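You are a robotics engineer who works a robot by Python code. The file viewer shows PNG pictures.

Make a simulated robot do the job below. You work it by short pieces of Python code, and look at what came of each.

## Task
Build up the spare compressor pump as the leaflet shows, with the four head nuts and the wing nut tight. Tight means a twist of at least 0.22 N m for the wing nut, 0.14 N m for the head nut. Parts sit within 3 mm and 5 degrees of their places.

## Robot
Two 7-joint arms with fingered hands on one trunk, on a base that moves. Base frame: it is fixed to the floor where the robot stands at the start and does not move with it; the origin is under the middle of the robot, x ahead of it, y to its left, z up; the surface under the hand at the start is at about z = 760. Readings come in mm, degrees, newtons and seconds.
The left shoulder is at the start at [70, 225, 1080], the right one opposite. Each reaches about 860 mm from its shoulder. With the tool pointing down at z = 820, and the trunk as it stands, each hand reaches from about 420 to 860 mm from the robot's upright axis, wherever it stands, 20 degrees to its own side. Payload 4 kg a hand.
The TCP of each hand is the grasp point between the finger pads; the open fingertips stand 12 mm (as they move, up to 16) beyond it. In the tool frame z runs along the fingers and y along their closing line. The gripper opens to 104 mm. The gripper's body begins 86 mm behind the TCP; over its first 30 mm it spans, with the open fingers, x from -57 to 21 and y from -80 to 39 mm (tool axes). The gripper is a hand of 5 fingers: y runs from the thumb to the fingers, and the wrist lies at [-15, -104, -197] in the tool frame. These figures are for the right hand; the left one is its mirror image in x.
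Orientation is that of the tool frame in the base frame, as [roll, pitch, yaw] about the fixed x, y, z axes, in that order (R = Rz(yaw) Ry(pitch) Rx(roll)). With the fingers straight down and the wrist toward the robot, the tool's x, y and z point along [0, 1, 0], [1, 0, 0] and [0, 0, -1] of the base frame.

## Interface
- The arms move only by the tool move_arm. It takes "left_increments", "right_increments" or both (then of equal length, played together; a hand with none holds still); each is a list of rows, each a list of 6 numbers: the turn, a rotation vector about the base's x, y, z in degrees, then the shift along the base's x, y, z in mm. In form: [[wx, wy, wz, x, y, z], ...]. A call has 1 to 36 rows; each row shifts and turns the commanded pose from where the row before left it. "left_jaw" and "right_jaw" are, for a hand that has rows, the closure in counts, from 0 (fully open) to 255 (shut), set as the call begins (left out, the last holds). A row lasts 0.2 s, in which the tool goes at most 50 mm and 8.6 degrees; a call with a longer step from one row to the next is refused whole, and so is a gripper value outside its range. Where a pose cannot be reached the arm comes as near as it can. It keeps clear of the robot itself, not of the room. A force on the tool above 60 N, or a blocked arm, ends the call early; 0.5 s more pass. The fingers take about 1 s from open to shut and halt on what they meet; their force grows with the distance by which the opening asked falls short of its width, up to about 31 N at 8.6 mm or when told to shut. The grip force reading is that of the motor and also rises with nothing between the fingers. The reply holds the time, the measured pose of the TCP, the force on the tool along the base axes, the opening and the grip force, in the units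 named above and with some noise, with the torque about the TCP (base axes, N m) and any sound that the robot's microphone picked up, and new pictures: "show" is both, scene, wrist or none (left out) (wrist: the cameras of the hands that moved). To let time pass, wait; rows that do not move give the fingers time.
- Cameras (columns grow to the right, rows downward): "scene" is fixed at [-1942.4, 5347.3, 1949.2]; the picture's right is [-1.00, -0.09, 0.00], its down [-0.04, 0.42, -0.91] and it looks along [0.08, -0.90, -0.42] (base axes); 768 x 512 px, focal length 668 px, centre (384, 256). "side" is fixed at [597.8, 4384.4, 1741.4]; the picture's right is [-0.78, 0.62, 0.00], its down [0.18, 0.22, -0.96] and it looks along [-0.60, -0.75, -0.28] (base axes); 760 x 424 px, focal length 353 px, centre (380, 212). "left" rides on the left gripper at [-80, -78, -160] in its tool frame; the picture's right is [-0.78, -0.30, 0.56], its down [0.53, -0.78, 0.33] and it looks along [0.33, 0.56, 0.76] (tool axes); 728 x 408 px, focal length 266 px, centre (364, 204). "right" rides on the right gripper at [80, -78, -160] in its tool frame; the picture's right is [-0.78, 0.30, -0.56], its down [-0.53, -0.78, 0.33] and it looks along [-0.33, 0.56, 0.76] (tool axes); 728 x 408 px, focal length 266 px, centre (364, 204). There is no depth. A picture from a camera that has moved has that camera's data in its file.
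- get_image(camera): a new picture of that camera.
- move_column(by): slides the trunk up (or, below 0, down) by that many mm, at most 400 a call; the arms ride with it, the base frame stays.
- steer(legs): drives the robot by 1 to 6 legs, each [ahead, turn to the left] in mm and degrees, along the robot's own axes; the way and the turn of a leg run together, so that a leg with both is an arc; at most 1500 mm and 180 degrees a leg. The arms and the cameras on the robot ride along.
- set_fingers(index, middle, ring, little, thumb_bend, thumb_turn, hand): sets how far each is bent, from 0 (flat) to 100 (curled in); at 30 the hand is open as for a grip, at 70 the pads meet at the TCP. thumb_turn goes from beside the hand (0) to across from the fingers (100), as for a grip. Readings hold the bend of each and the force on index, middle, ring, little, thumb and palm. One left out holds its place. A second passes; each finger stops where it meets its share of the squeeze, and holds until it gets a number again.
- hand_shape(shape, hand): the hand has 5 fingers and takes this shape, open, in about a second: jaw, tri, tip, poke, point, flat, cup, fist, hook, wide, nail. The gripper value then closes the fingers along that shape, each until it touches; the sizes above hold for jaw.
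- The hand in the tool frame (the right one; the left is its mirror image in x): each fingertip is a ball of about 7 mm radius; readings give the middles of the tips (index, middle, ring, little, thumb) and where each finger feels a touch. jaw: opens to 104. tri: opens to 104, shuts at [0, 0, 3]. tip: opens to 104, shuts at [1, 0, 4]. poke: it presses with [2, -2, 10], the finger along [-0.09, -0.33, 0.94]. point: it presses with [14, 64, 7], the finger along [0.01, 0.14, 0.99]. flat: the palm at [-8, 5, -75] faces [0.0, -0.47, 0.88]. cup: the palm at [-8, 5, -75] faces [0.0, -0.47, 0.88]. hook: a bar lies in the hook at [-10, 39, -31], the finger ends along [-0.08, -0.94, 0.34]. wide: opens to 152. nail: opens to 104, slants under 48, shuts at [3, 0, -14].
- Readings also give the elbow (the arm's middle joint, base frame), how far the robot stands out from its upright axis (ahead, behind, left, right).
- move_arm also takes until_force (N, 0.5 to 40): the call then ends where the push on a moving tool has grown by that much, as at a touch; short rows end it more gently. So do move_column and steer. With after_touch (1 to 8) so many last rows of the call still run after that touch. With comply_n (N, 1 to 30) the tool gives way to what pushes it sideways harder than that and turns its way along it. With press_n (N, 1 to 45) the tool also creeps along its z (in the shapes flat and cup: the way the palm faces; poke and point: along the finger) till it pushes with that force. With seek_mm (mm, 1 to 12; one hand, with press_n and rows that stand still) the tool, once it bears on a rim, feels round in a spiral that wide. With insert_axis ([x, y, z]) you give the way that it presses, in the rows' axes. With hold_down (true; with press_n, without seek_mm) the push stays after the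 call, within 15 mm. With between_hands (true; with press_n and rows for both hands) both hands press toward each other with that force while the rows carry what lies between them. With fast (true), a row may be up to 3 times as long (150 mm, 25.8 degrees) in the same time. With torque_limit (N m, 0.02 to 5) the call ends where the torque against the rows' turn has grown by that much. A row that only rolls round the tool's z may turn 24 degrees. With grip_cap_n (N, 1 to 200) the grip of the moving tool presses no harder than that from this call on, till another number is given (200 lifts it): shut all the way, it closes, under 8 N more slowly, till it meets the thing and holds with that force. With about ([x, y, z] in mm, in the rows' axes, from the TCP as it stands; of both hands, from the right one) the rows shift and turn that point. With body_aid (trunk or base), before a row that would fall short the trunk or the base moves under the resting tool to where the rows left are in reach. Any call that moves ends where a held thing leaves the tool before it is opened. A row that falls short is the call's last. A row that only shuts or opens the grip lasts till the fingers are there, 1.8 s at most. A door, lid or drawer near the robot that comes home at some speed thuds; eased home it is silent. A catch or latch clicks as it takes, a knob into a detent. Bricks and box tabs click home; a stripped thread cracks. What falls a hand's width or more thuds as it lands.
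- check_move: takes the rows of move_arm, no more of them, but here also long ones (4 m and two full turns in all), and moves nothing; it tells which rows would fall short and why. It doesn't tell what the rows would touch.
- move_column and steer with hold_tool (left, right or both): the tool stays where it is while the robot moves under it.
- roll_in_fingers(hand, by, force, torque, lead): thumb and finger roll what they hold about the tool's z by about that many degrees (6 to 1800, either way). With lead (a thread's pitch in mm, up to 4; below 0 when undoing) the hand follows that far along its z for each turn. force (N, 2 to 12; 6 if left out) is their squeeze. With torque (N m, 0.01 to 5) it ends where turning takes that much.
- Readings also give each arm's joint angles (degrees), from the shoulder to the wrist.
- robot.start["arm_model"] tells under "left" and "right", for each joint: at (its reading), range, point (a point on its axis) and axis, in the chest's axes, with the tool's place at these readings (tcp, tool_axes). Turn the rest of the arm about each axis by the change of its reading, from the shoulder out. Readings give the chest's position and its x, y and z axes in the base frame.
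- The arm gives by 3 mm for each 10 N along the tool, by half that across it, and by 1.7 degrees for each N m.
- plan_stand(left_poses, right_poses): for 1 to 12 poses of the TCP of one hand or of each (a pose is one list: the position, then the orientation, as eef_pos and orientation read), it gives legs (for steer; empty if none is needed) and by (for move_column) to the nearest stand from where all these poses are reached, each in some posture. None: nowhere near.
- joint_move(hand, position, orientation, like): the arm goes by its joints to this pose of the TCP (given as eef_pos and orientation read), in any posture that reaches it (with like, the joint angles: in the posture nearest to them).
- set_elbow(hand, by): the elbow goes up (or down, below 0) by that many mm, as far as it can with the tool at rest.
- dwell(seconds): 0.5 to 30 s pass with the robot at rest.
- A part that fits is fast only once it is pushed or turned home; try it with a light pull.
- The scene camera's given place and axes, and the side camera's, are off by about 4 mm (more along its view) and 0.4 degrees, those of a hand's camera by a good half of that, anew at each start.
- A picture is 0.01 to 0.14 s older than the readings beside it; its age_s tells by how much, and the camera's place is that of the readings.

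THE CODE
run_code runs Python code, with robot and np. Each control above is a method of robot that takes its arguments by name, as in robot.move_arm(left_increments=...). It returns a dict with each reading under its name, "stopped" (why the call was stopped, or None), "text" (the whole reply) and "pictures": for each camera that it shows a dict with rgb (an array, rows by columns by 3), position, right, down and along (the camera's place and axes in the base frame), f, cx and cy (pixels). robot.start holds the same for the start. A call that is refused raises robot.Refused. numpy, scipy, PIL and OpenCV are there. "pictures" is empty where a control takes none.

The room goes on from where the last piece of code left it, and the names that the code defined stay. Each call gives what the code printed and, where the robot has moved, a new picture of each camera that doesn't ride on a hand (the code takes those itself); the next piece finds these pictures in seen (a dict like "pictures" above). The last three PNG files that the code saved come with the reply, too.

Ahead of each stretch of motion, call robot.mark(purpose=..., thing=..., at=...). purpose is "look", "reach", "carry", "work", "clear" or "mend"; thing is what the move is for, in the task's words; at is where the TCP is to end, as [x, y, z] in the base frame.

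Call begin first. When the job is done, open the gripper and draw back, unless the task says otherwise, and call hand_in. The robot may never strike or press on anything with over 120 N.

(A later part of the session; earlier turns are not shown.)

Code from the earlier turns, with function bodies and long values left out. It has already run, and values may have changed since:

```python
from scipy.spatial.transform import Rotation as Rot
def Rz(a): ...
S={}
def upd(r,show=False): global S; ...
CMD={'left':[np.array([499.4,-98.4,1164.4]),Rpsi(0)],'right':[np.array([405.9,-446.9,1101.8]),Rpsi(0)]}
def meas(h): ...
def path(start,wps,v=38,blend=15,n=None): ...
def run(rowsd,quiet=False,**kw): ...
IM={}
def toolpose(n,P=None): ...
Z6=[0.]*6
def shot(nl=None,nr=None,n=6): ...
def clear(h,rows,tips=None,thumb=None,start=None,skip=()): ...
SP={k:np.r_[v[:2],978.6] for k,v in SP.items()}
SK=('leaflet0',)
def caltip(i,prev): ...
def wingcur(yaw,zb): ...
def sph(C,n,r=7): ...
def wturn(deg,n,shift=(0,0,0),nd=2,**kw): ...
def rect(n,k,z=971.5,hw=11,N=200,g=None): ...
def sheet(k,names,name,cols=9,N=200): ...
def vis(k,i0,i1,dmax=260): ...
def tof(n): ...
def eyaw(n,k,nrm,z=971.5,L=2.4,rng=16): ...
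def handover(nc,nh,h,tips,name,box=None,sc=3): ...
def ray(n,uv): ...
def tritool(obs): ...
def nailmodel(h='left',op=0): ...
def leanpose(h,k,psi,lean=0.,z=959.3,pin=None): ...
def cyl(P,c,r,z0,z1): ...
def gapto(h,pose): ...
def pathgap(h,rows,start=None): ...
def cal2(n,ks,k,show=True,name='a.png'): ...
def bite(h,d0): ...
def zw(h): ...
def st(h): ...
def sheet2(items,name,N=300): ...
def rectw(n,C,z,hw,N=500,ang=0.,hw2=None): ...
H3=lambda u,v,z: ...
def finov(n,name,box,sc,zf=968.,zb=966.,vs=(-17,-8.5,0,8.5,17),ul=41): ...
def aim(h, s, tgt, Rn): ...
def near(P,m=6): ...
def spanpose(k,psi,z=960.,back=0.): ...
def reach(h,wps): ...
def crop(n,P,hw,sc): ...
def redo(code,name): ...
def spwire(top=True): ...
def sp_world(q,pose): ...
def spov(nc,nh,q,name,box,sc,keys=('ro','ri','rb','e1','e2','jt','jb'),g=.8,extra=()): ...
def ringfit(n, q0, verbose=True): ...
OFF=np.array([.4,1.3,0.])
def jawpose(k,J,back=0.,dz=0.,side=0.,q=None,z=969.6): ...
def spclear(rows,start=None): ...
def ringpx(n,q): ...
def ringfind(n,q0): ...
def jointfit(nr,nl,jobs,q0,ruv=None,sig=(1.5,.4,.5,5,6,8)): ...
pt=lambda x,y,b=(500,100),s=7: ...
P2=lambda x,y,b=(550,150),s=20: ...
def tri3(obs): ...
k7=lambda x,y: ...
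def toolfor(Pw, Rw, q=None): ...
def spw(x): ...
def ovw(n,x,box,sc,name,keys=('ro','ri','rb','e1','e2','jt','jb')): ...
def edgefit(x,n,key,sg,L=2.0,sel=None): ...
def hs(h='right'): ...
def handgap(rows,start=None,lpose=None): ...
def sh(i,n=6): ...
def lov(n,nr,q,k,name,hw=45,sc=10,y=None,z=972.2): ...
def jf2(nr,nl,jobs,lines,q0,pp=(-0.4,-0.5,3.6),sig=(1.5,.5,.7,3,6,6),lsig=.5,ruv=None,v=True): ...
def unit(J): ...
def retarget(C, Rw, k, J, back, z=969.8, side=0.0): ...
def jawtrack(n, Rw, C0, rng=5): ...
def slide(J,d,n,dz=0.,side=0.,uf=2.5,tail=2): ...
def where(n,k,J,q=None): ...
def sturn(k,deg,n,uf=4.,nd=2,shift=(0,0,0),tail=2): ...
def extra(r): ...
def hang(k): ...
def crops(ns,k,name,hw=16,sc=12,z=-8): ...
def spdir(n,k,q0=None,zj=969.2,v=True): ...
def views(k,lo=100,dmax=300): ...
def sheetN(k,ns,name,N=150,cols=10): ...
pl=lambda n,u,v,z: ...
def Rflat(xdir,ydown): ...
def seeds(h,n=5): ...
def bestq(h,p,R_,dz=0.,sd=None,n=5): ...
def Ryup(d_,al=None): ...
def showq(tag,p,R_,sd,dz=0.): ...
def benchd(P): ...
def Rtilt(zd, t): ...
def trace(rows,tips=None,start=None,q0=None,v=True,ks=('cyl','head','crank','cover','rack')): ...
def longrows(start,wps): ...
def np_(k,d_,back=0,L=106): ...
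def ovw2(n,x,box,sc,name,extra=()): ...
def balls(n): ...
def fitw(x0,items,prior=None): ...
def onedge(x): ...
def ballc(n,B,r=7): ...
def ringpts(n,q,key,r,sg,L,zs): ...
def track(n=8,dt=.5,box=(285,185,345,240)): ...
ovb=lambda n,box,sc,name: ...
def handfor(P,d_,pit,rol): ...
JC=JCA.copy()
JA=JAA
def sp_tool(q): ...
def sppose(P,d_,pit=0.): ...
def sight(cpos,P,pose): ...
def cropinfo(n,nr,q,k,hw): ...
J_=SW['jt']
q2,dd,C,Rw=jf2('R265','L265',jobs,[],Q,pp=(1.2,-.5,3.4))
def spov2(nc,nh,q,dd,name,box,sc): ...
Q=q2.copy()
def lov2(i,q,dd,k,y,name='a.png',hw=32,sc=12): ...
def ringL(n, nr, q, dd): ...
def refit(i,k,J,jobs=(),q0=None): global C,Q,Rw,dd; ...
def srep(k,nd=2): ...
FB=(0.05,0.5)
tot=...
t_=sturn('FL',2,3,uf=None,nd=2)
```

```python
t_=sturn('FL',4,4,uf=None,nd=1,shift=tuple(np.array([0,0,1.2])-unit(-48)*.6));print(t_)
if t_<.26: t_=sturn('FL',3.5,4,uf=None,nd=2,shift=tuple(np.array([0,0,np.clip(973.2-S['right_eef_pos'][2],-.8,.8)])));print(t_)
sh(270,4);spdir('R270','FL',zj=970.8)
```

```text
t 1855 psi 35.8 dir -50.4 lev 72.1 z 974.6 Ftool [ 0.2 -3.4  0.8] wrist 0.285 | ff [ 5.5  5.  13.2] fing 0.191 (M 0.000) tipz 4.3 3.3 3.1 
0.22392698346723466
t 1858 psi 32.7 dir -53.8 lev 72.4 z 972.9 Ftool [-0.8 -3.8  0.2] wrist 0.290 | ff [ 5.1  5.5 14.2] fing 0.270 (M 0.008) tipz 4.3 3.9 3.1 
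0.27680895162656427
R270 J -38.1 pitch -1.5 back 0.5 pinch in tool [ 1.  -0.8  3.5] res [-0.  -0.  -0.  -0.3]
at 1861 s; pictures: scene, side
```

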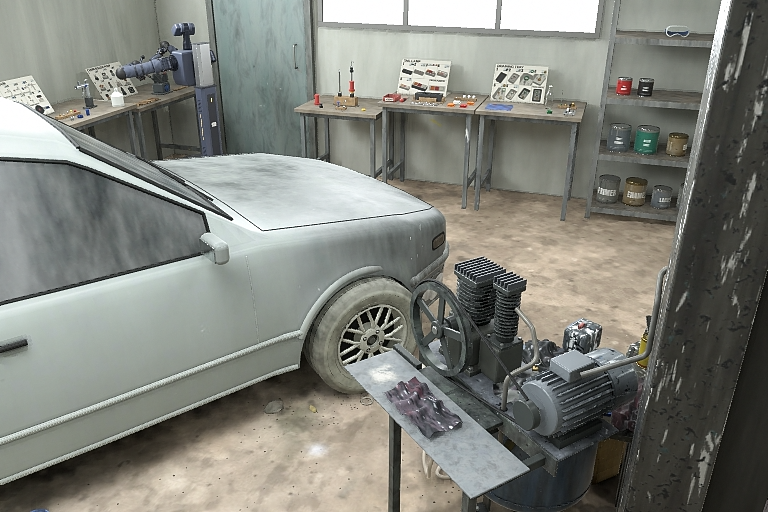

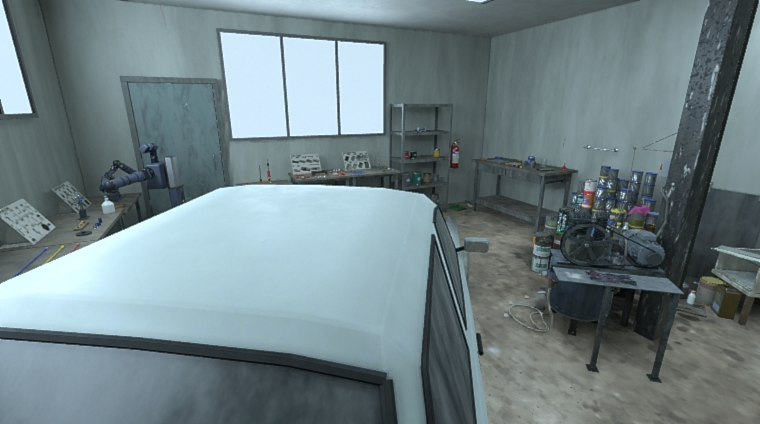

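```python
t_=sturn('FL',-5.3,4,uf=None,nd=1,shift=(0,0,.6));print(t_)
sh(271,4);Jn=spdir('R271','FL',zj=970.8);q=ringfit('R271',Q)
```

```text
t 1865 psi 37.7 dir -49.0 lev 72.3 z 974.1 Ftool [0.3 0.3 0.4] wrist -0.019 | ff [ 6.1  6.1 11.9] fing -0.024 (M 0.004) tipz 4.3 3.9 3.5 
-0.02255492902192057
R271 J -34.8 pitch -0.4 back 1.2 pinch in tool [1.7 0.3 3.5] res [0.  0.  0.  0.4]
R271 q [ 1.6 -0.3  3.3  1.9 -0.6 -0.8] 65 rms 0.25
at 1868 s; pictures: scene, side
```

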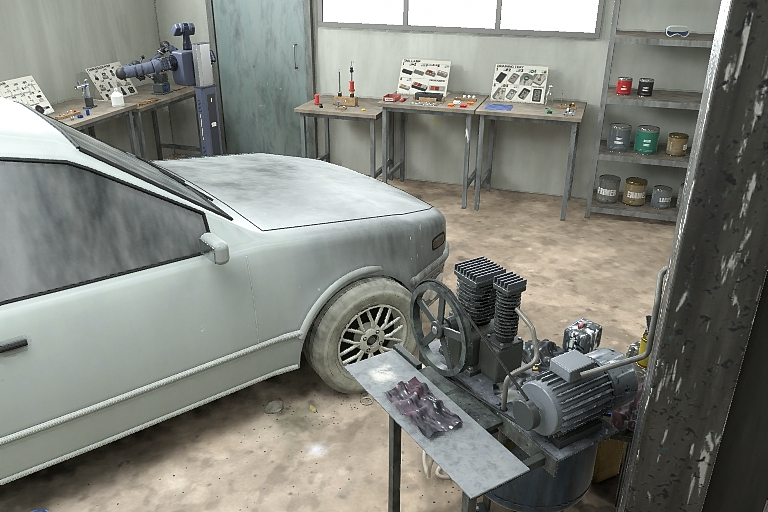

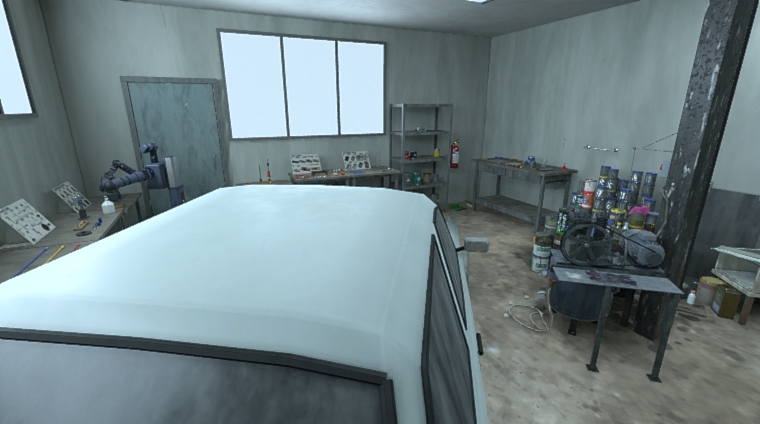

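```python
def inhand():
    shot(None,'Rtmp',2);IM['Rtmp']['d']=np.array([-.3,-1.2,0,0,0,0]);return ringfit('Rtmp',Q)
robot.mark(purpose='clear',thing='head nut',at=[float(v) for v in CMD['right'][0]-unit(-36)*19])
slide(-43,-3.5,4,uf=2.,tail=2);srep('FL',0);q=inhand()
```

```text
None
1870.2 w 6.4 ff [6.5, 5.7, 0.0, 0.1, 12.4, 0.1] tips [[8.8, 10.6, 4.3], [-8.1, 10.8, 3.5], [-0.2, -12.2, 3.9]] touch [[9.0, 5.1, 3.9], [-8.3, 6.0, 3.6], [0.2, -6.3, 2.8]] F [-0.32, -0.02, -1.01] T [0.02, 0.01, -0.02] 
t 1870 psi 37.6 dir -50.7 lev 75.9 z 974.0 Ftool [ 0.2 -0.3  1. ] wrist -0.000 | ff [ 6.5  5.7 12.4] fing 0.009 (M -0.003) tipz 4.3 3.5 3.9 
Rtmp q [ 1.6 -0.4  3.3  1.3 -0.6  0.5] 65 rms 0.22
at 1871 s; pictures: scene, side
```

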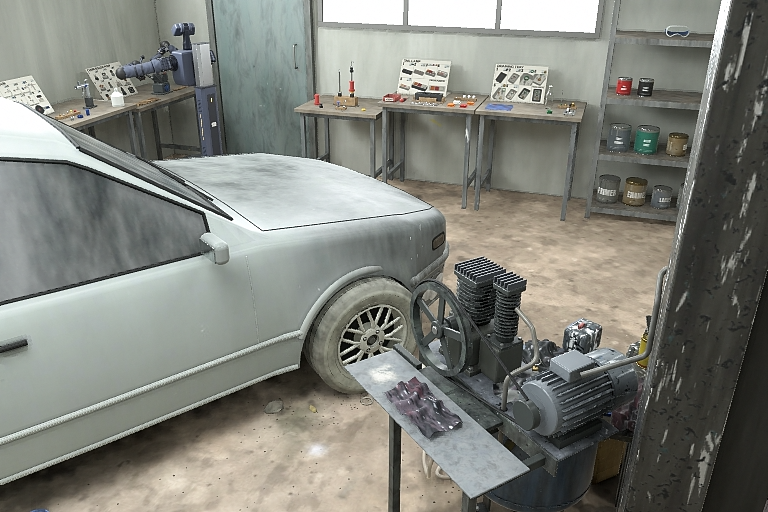

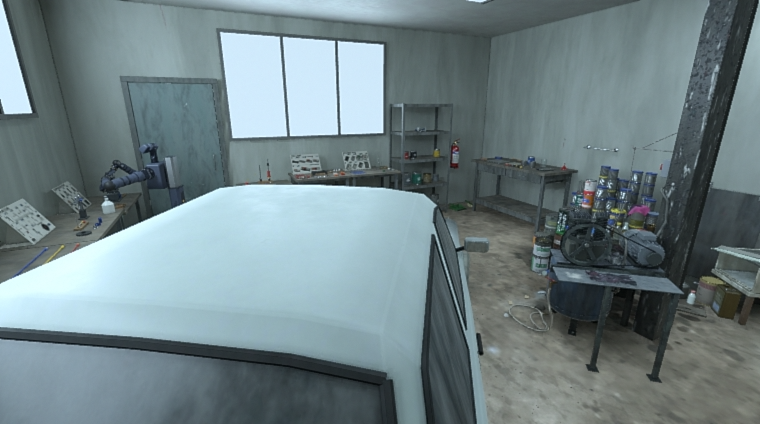

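```python
r=slide(-35,-6,5,uf=2.,tail=1);srep('FL',0);q=inhand()
if not r['stopped'] and abs(q[0]-1.6)<.8:
    r=slide(-34,-11,6,uf=2.,tail=1);srep('FL',0)
sh(272,6);refit(272,'FL',-35);b0=lov2(272,Q,dd,'FL',-4)
print('FL',np.round(eyaw('L272','FL',56),1))
```

```text
None
1874.5 w 6.5 ff [6.3, 5.9, 0.0, 0.1, 12.4, 0.1] tips [[8.8, 10.6, 4.3], [-8.1, 10.8, 3.5], [-0.2, -12.2, 3.9]] touch [[9.3, 5.9, 4.0], [-7.4, 5.8, 3.2], [0.0, -7.1, 2.9]] F [-0.2, 0.7, -1.0] T [-0.01, 0.0, 0.02] 
t 1874 psi 37.6 dir -48.6 lev 81.5 z 973.7 Ftool [0.7 0.2 1. ] wrist -0.005 | ff [ 6.3  5.9 12.4] fing 0.013 (M 0.001) tipz 4.3 3.5 3.9 
Rtmp q [ 1.4 -0.3  3.3  1.4 -1.4 -0.1] 65 rms 0.26
None
1878.6 w 6.7 ff [6.0, 6.2, 0.0, 0.0, 12.1, 0.1] tips [[8.8, 10.6, 4.3], [-8.1, 10.8, 3.5], [-0.2, -12.2, 3.9]] touch [[8.9, 5.8, 3.8], [-7.7, 7.1, 4.4], [0.0, -7.3, 2.3]] F [-0.4, 0.0, -1.1] T [-0.01, -0.03, 0.0] 
t 1879 psi 37.6 dir -46.8 lev 92.7 z 973.3 Ftool [ 0.3 -0.3  1.1] wrist 0.027 | ff [ 6.   6.2 12.1] fing -0.008 (M 0.006) tipz 4.3 3.5 3.9 
q [ 1.6 -0.4  3.2  1.9  0.1 -0.9  0.1 -0.2  0. ] sd [0.2 0.4 0.4 2.  0.6 0.4 0.5 0.5 0.7] res [0.1 0.1 0.  0.1] jaw [ 566.9 -374.3  970.3] rpy [ -0.6  -0.5 -51.4]
back 21.3 side -0.6 z 970.3 J -35.4
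FL [51.4  6.1  0.1]
at 1883 s; pictures: scene, side, a.png
```

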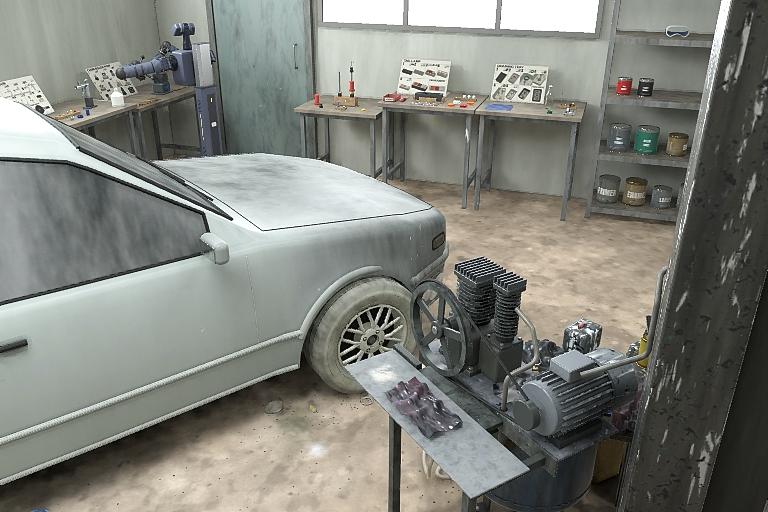

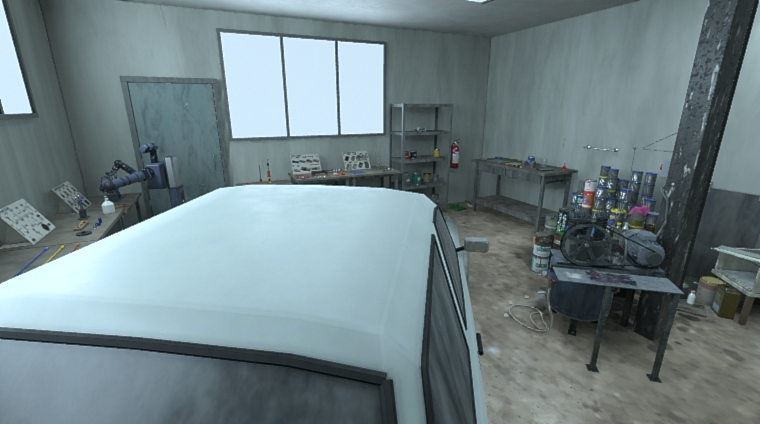

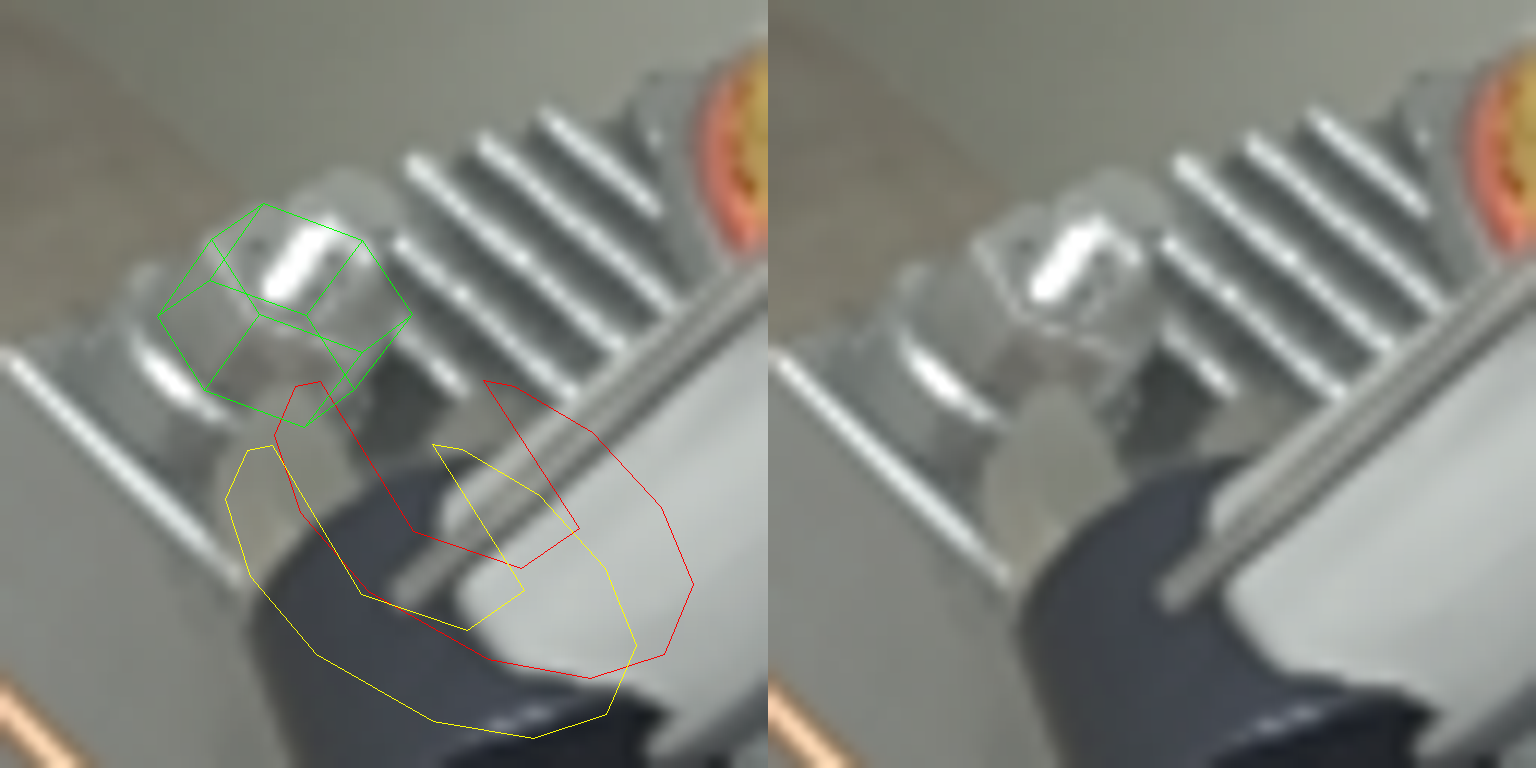

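```python
def jp(P,J,z=972.): 
    o,Rq=sp_tool(Q);Rw_=Rz(J-np.degrees(JA));Rt=Rw_@Rq.T;return [np.r_[P,z]+OFF-Rt@(o+Rq@JC),Rt]
pre=jawpose('NL',-22.7,back=19,z=971.8)
wps=[jp([556,-345],-32,973),jp([505,-336],-26,973),jp([494,-355],-22.7,972),pre]
rows=path(CMD['right'],wps,v=18,blend=12);print(len(rows));clear('right',rows,skip=SK);spclear(rows);handgap(rows)
print(robot.check_move(right_increments=rows)['text'][:100])
```

```text
9
right {'studs': (36, 0, [0, -12, 4]), 'cyl': (39, 0, [0, -12, 4]), 'head': (26, 0, [0, -12, 4]), 'filter': (42, 0, [-37, -5, -71]), 'cstud': (57, 0, [-37, -5, -71]), 'disc': (58, 0, [2, -19, -41]), 'cover': (38, 0, [-37, -5, -71])}
spanner {'studs': (6, 8), 'cyl': (39, 7), 'head': (3, 8), 'filter': (11, 0), 'cstud': (32, 0), 'disc': (8, 0), 'cover': (21, 0)}
hands (69, 2, [-3.0, -42.0, -42.0], [9.0, 45.0, -36.0])
every row is in reach
right fingertips at the last pose, as now bent (base frame): [[448.0, -306.0,
at 1885 s; pictures: scene, side
```

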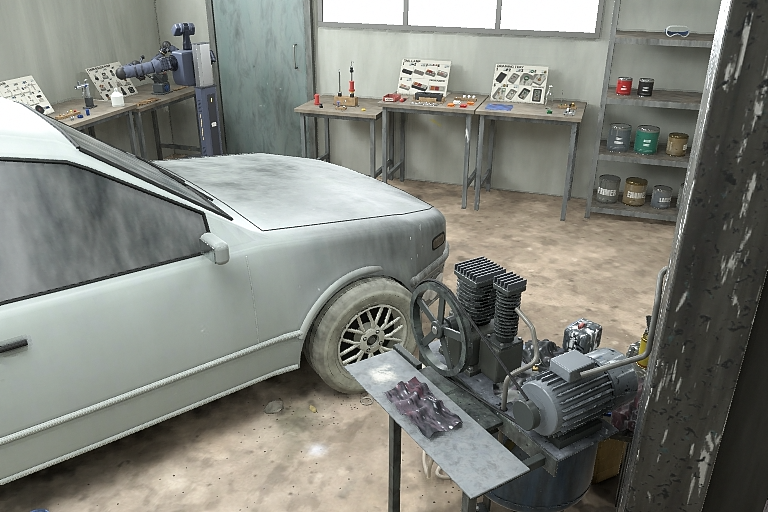

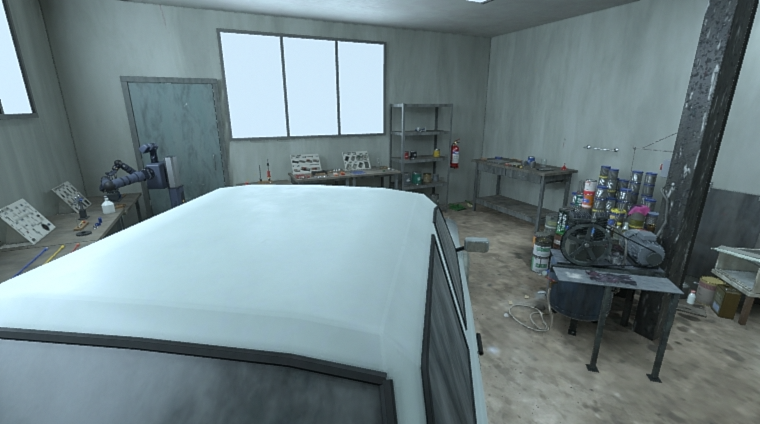

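```python
pre=jawpose('NL',-22.7,back=21,z=971.6)
wps=[jp([556,-345],-32,973),jp([505,-334],-26,973),jp([491,-355],-22.7,972),pre]
rows=path(CMD['right'],wps,v=16,blend=10)
robot.mark(purpose='carry',thing='spanner',at=[float(v) for v in pre[0]])
run({'right':rows+[Z6]});hs()
sh(273,6);cal2('L273',('NL','FL'),'NL',show=False);DL=IM['L273']['d'].copy();refit(273,'NL',-22.7);b0=lov2(273,Q,dd,'NL',7.3,hw=36,sc=11)
print('NL',np.round(eyaw('L273','NL',68),1),'FL',np.round(eyaw('L273','FL',55),1))
```

```text
right t 1888.1 pos [446.4, -320.1, 973.0] cmd [ 445.6 -316.9  974.8] rpy [177.9, 0.1, 140.3] F [0.2, -0.5, 0.1] T [-0.01, 0.03, -0.02] 
  w 7.6 gf 12.2 [6.0, 6.2, 0.0, 0.0, 12.2, 0.1] q [58.6, 28.6, -34.6, 115.1, 84.1, -96.2, -9.7] el [192.8, -533.6, 950.1] chest z 1092.0
1888.1 w 7.6 ff [6.0, 6.2, 0.0, 0.0, 12.2, 0.1] tips [[8.8, 10.6, 4.3], [-8.8, 11.1, 4.5], [-0.2, -12.2, 3.9]] touch [[9.5, 6.3, 3.6], [-8.6, 7.3, 3.7], [-0.3, -7.2, 4.0]] F [0.2, -0.5, 0.1] T [-0.01, 0.03, -0.02] 
NL [11.  -3.   0.6] FL [ 8.7 -1.8  1.2] res [ 0.3  0.1 -0.2 -0.2]
L273 stud top in tool [-147.7   15.6   56.1] cam corr [-0.8 -1.1  1.4 -0.1  0.  -0. ]
q [ 1.5 -0.4  3.2  1.9  0.1 -0.6  0.   0.   0. ] sd [0.3 0.4 0.4 2.  3.4 1.7 0.7 0.7 0.7] res [0. 0.] jaw [ 502.  -366.2  969.6] rpy [  0.2  -0.1 -39.1]
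back 18.8 side -3.2 z 969.6 J -23.1
NL [67.2  5.4  0. ] FL [55.4  5.6  0.1]
at 1892 s; pictures: scene, side, a.png
```

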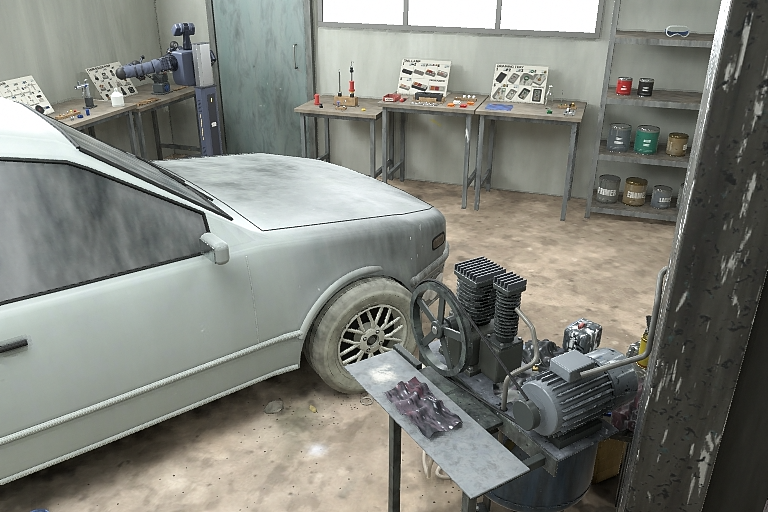

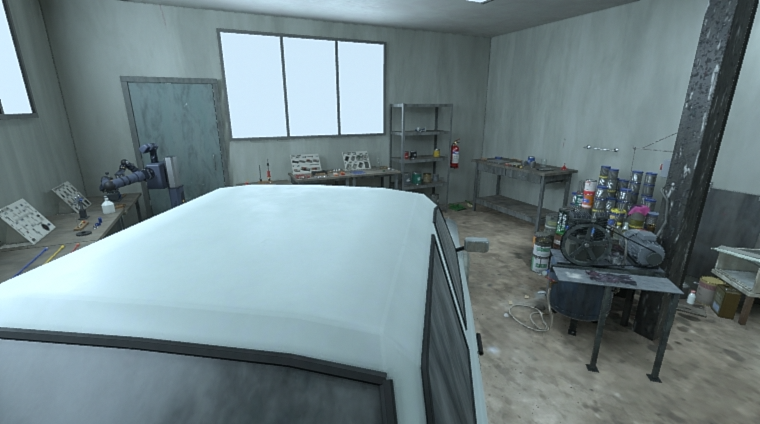

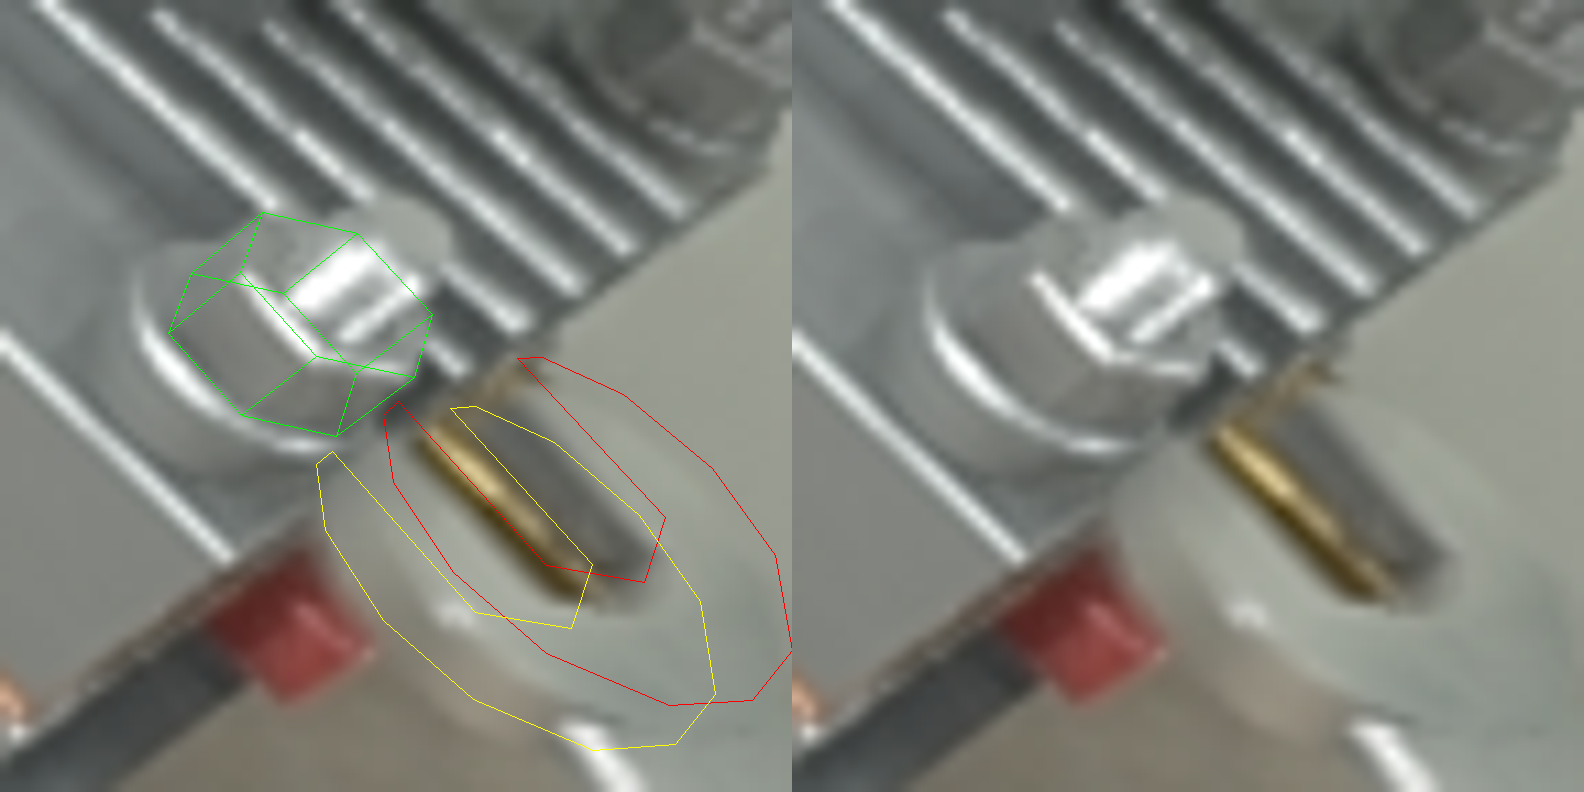

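```python
import inspect
pts=[(0,(388,428)),(1,(545,597)),(2,(635,612)),(3,(657,553))]
jobs=[(J_[i],b0+np.array(uv)/11) for i,uv in pts]
Qs,dds=Q.copy(),dd.copy()
refit(273,'NL',-22.7,jobs)
b0=lov2(273,Q,dd,'NL',7.2,hw=36,sc=11);print(b0)
hs()
```

```text
q [ 1.7 -0.6  3.3  0.8  1.1 -0.8 -1.1  0.5 -0.2] sd [0.2 0.4 0.4 1.2 0.6 0.4 0.4 0.7 0.7] res [-0.2 -0.3  0.5  0.8 -0.7 -0.5  0.4 -0.1 -0.5 -1. ] jaw [ 500.9 -365.5  968. ] rpy [  1.3   1.  -38.8]
back 20.1 side -3.0 z 968.0 J -22.8
[522 129]
1888.1 w 7.6 ff [6.0, 6.2, 0.0, 0.0, 12.2, 0.1] tips [[8.8, 10.6, 4.3], [-8.8, 11.1, 4.5], [-0.2, -12.2, 3.9]] touch [[9.5, 6.3, 3.6], [-8.6, 7.3, 3.7], [-0.3, -7.2, 4.0]] F [0.2, -0.5, 0.1] T [-0.01, 0.03, -0.02]
at 1892 s; pictures: a.png
```

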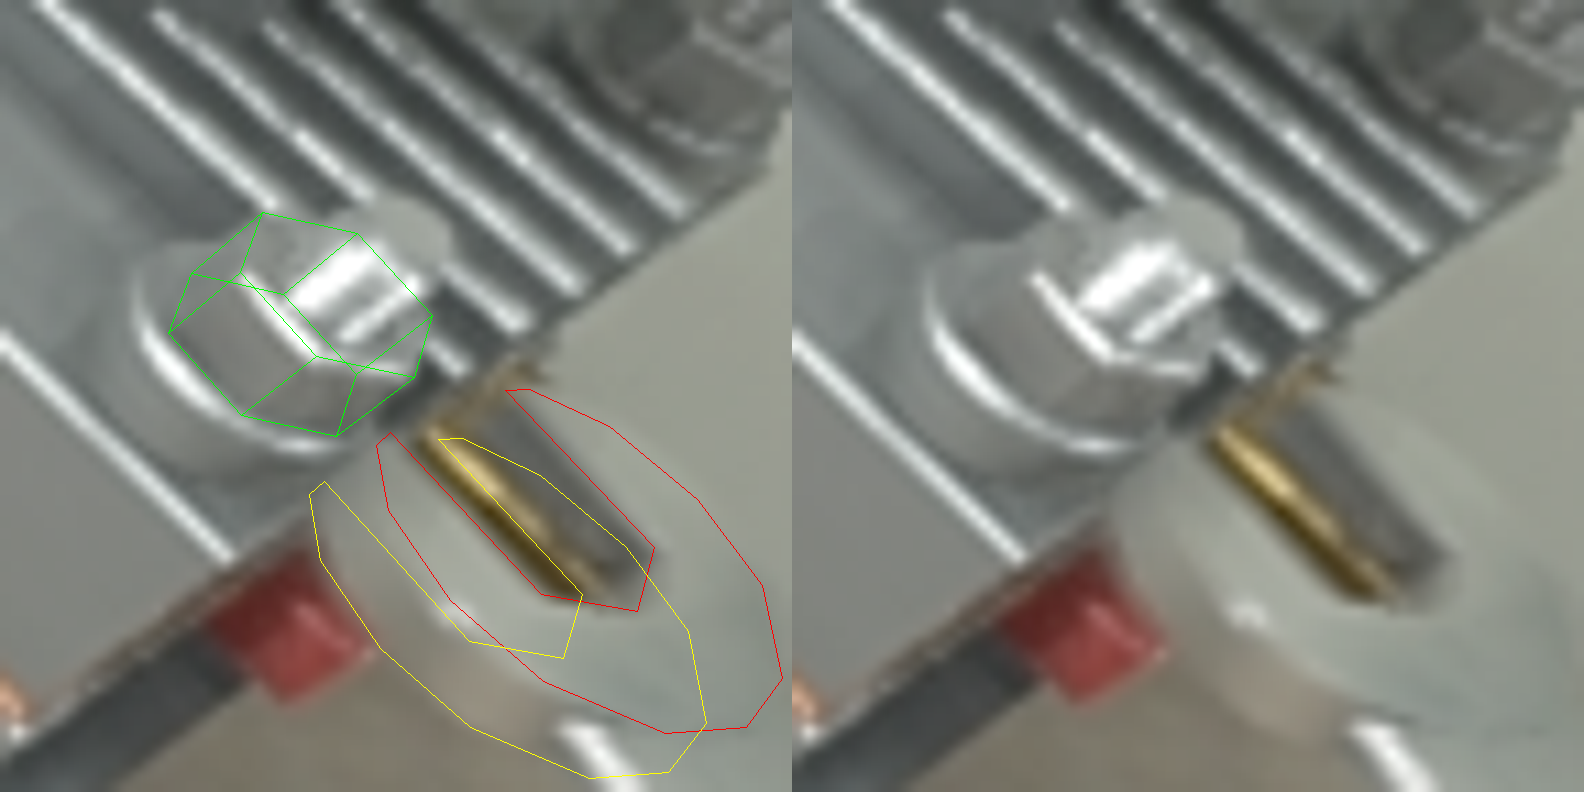

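```python
tg=retarget(C,Rw,'NL',-22.7,17,z=970.9)
print(np.round(tg[0],1),np.round(Rot.from_matrix(tg[1]).as_euler('xyz',degrees=True),1),np.round(CMD['right'][0],1))
rows=path(CMD['right'],[tg],n=4)
print(np.round(rows,2))
robot.mark(purpose='reach',thing='near-left head nut with the spanner',at=[float(v) for v in tg[0]])
r=run({'right':rows+[Z6]*2},until_force=2.5)
hs()
sh(274);cal2('L274',('NL','FL'),'NL',show=False)
b0=lov2(274,Q,dd,'NL',7.2,hw=36,sc=11);print(b0)
o,Rw_=sp_world(Q,toolpose('R274'));Cn=o+Rw_@JC+dd;D=Cn-SP['NL'];print('back %.1f side %.1f z %.1f'%(-D@unit(-22.7),D@unit(-22.7+90),Cn[2]))
```

```text
[ 449.5 -315.3  976.4] [179.3   1.  140.5] [ 445.6 -316.9  974.8]
[[-0.2  0.   0.   0.6  0.2  0.2]
 [-0.6  0.   0.   1.4  0.6  0.6]
 [-0.6  0.   0.   1.4  0.6  0.6]
 [-0.2  0.   0.   0.6  0.2  0.2]]
right t 1894.1 pos [449.1, -318.3, 973.9] cmd [ 449.5 -315.3  976.4] rpy [179.1, 1.1, 140.7] F [-0.7, -0.4, -1.3] T [0.03, 0.03, 0.03] 
  w 7.1 gf 12.1 [5.6, 5.9, 0.0, 0.0, 11.6, 0.1] q [60.0, 27.7, -35.7, 114.4, 83.1, -96.9, -9.8] el [200.6, -533.2, 955.4] chest z 1092.0
1894.1 w 7.1 ff [5.6, 5.9, 0.0, 0.0, 11.6, 0.1] tips [[8.8, 10.6, 4.3], [-8.8, 11.1, 4.5], [-0.5, -13.2, 2.7]] touch [[9.4, 6.5, 4.1], [-9.5, 5.7, 4.2], [0.5, -7.1, 3.0]] F [-0.29, -0.12, -0.98] T [0.03, 0.03, 0.03] 
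NL [11.1 -3.   0.8] FL [ 8.9 -1.8  1.2] res [ 0.3  0.  -0.2 -0.1]
L274 stud top in tool [-147.7   15.6   56.1] cam corr [-0.7 -1.2  1.4 -0.1  0.  -0. ]
[522 129]
back 17.9 side 0.5 z 970.7
at 1899 s; pictures: scene, side, a.png
```

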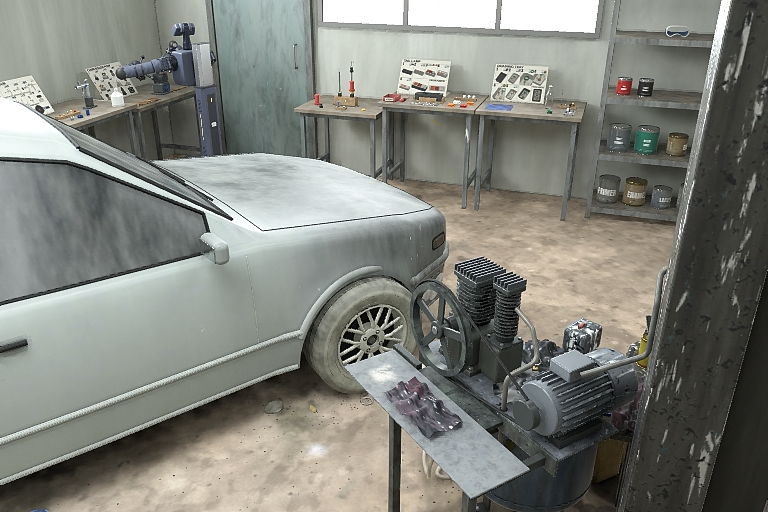

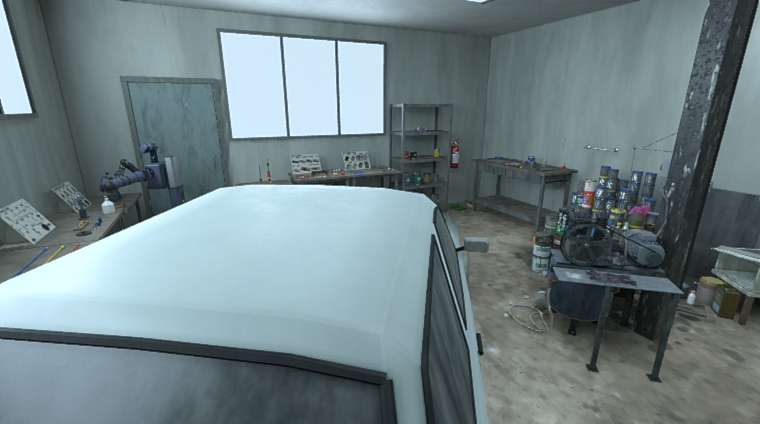

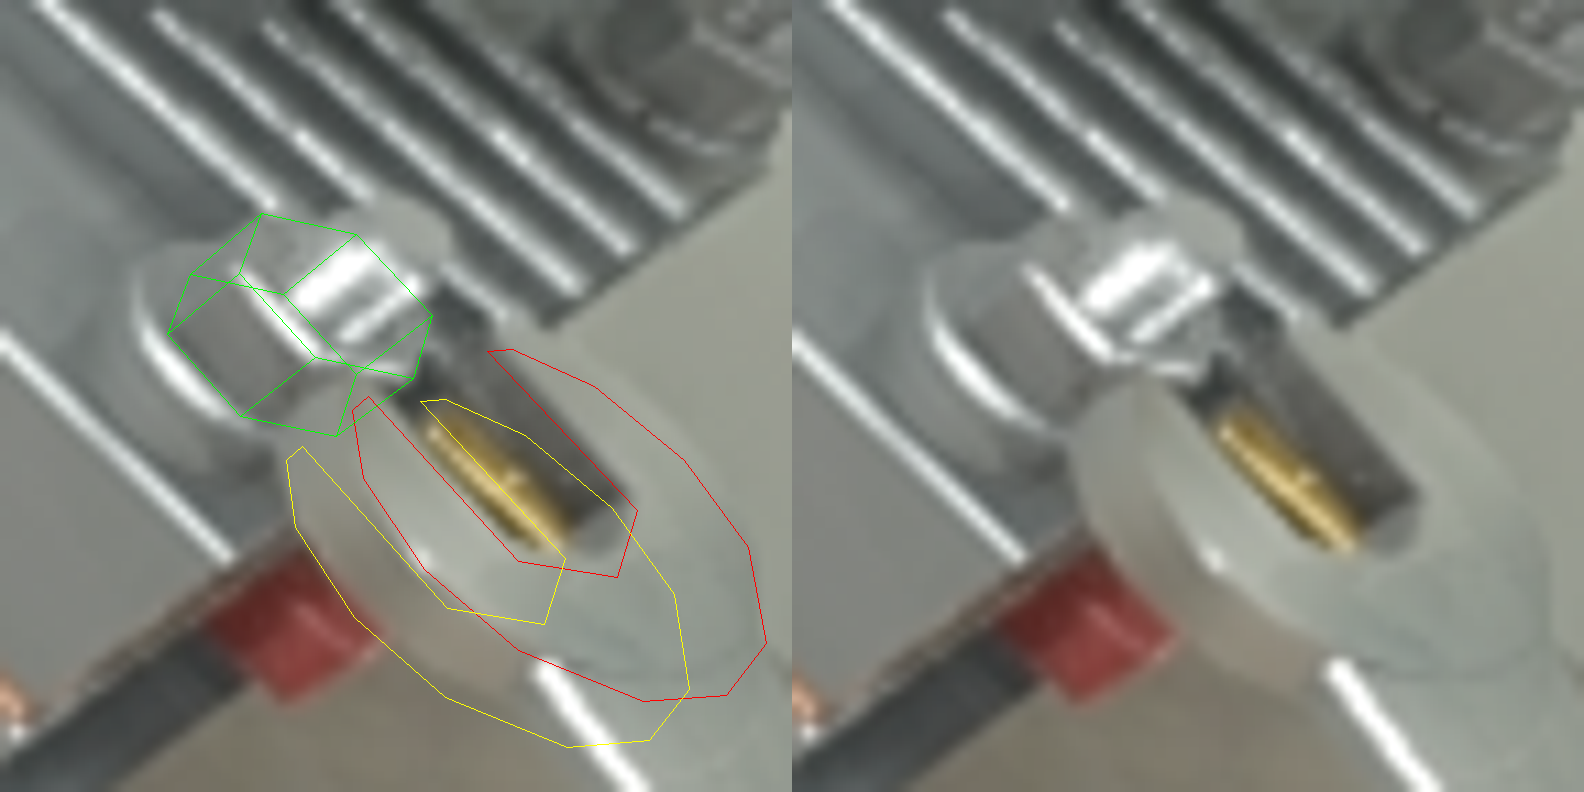

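```python
pts=[(0,(363,378)),(1,(513,540)),(2,(606,555)),(3,(628,495))]
jobs=[(J_[i],b0+np.array(uv)/11) for i,uv in pts]
refit(274,'NL',-22.7,jobs)
b0=lov2(274,Q,dd,'NL',7.2,hw=36,sc=11);print(b0)
upd(robot.dwell(seconds=0.5));hs()
```

```text
q [ 1.5 -0.5  3.2  0.   0.9 -1.  -0.1 -0.  -0. ] sd [0.2 0.4 0.4 1.2 0.6 0.4 0.4 0.7 0.7] res [ 0.  -0.  -0.2 -0.3 -0.3  0.2  0.5  0.6 -0.1 -0.5] jaw [ 505.5 -363.5  971.2] rpy [  0.9  -0.2 -38.3]
back 16.6 side 0.6 z 971.2 J -22.3
[522 129]
1901.2 w 7.1 ff [5.7, 5.8, 0.1, 0.0, 11.6, 0.0] tips [[8.8, 10.6, 4.3], [-8.8, 11.1, 4.5], [-0.5, -13.2, 2.7]] touch [[8.9, 5.8, 3.8], [-8.8, 5.8, 3.7], [-0.2, -7.2, 3.4]] F [0.08, -0.28, -1.29] T [-0.01, -0.03, 0.01]
at 1901 s; pictures: scene, side, a.png
```

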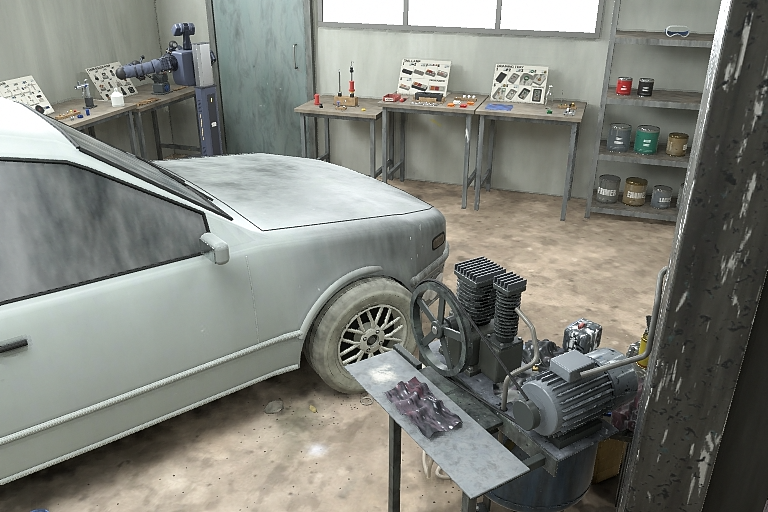

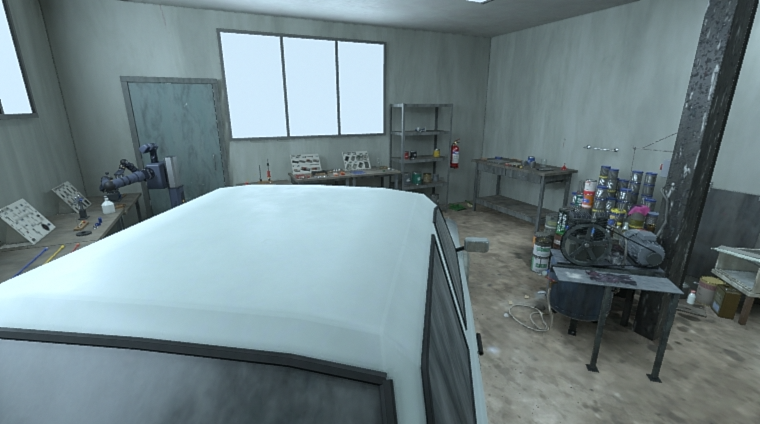

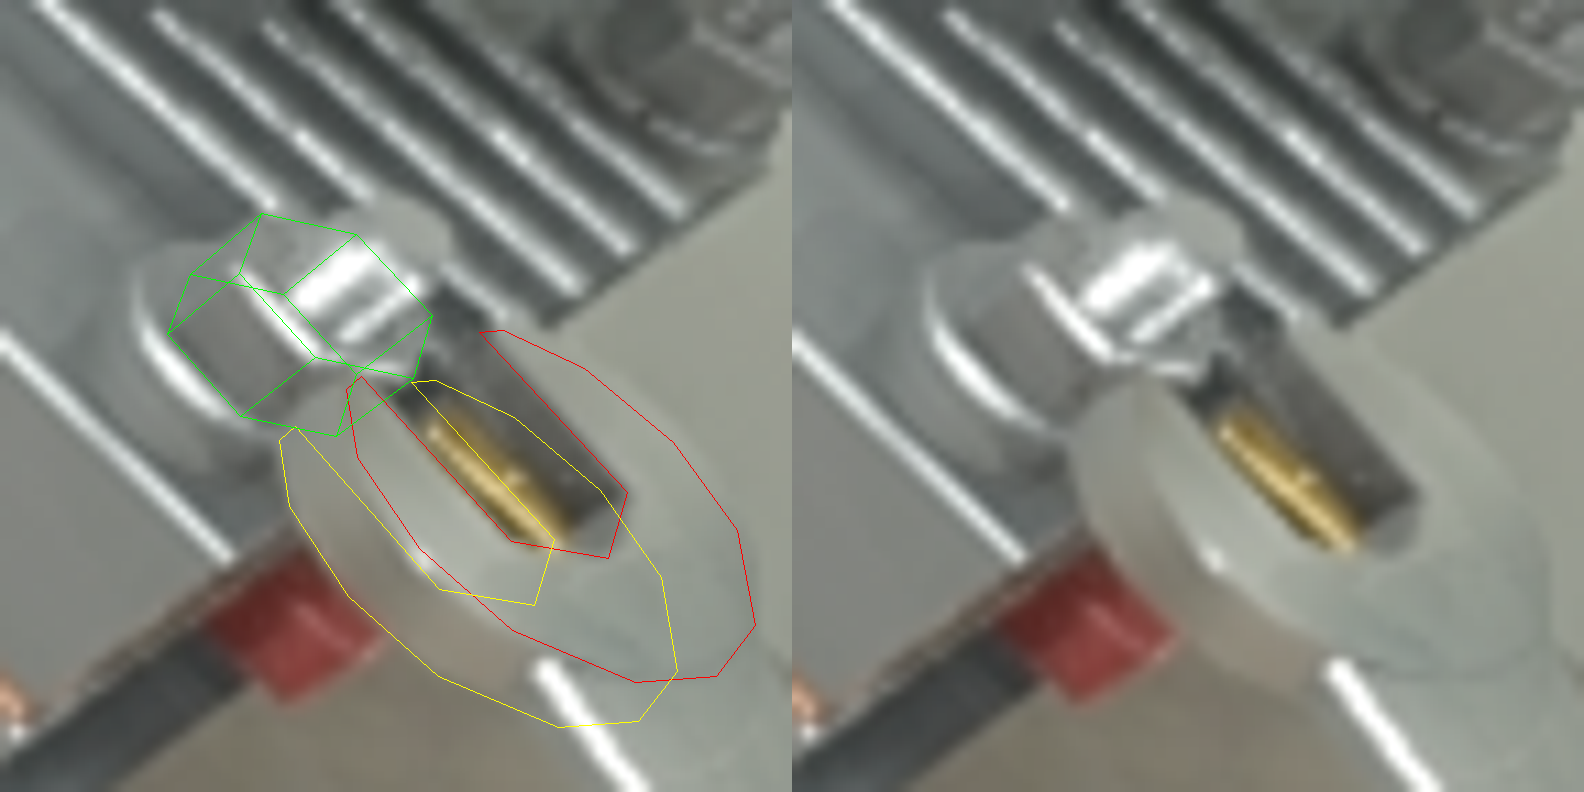

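```python
J=-22.6
robot.mark(purpose='reach',thing='near-left head nut with the spanner',at=[float(v) for v in CMD['right'][0]+unit(J)*15.3])
r=slide(J,15.3,14,dz=-.3,side=-.5)
sh(275);cal2('L275',('NL','FL'),'NL',show=False)
q_=ringfit('R275',Q)
b0=lov2(275,Q,dd,'NL',7.2,hw=36,sc=11);print(b0)
o,Rw_=sp_world(Q,toolpose('R275'));Cn=o+Rw_@JC+dd;D=Cn-SP['NL'];print('back %.1f side %.1f z %.1f'%(-D@unit(-22.7),D@unit(-22.7+90),Cn[2]))
```

```text
None
1905.2 w 7.0 ff [5.9, 5.5, 0.0, 0.0, 11.9, 0.0] tips [[8.8, 10.6, 4.3], [-8.5, 11.0, 3.2], [-0.5, -13.2, 2.7]] touch [[9.0, 5.6, 4.9], [-8.4, 6.6, 3.1], [0.0, -8.1, 2.9]] F [-0.54, 0.23, -0.92] T [-0.02, 0.01, -0.01] 
NL [ 7.2 -3.   0.8] FL [ 7.8 -2.4  0.8] res [ 0.1 -0.1  0.1  0.1]
L275 stud top in tool [-147.4   15.6   55.5] cam corr [-1.  -1.7  1.2 -0.   0.  -0. ]
R275 q [ 1.3 -0.4  3.3 -1.5 -1.6  0.7] 65 rms 0.28
[522 128]
back 1.0 side 1.3 z 971.3
at 1910 s; pictures: scene, side, a.png
```

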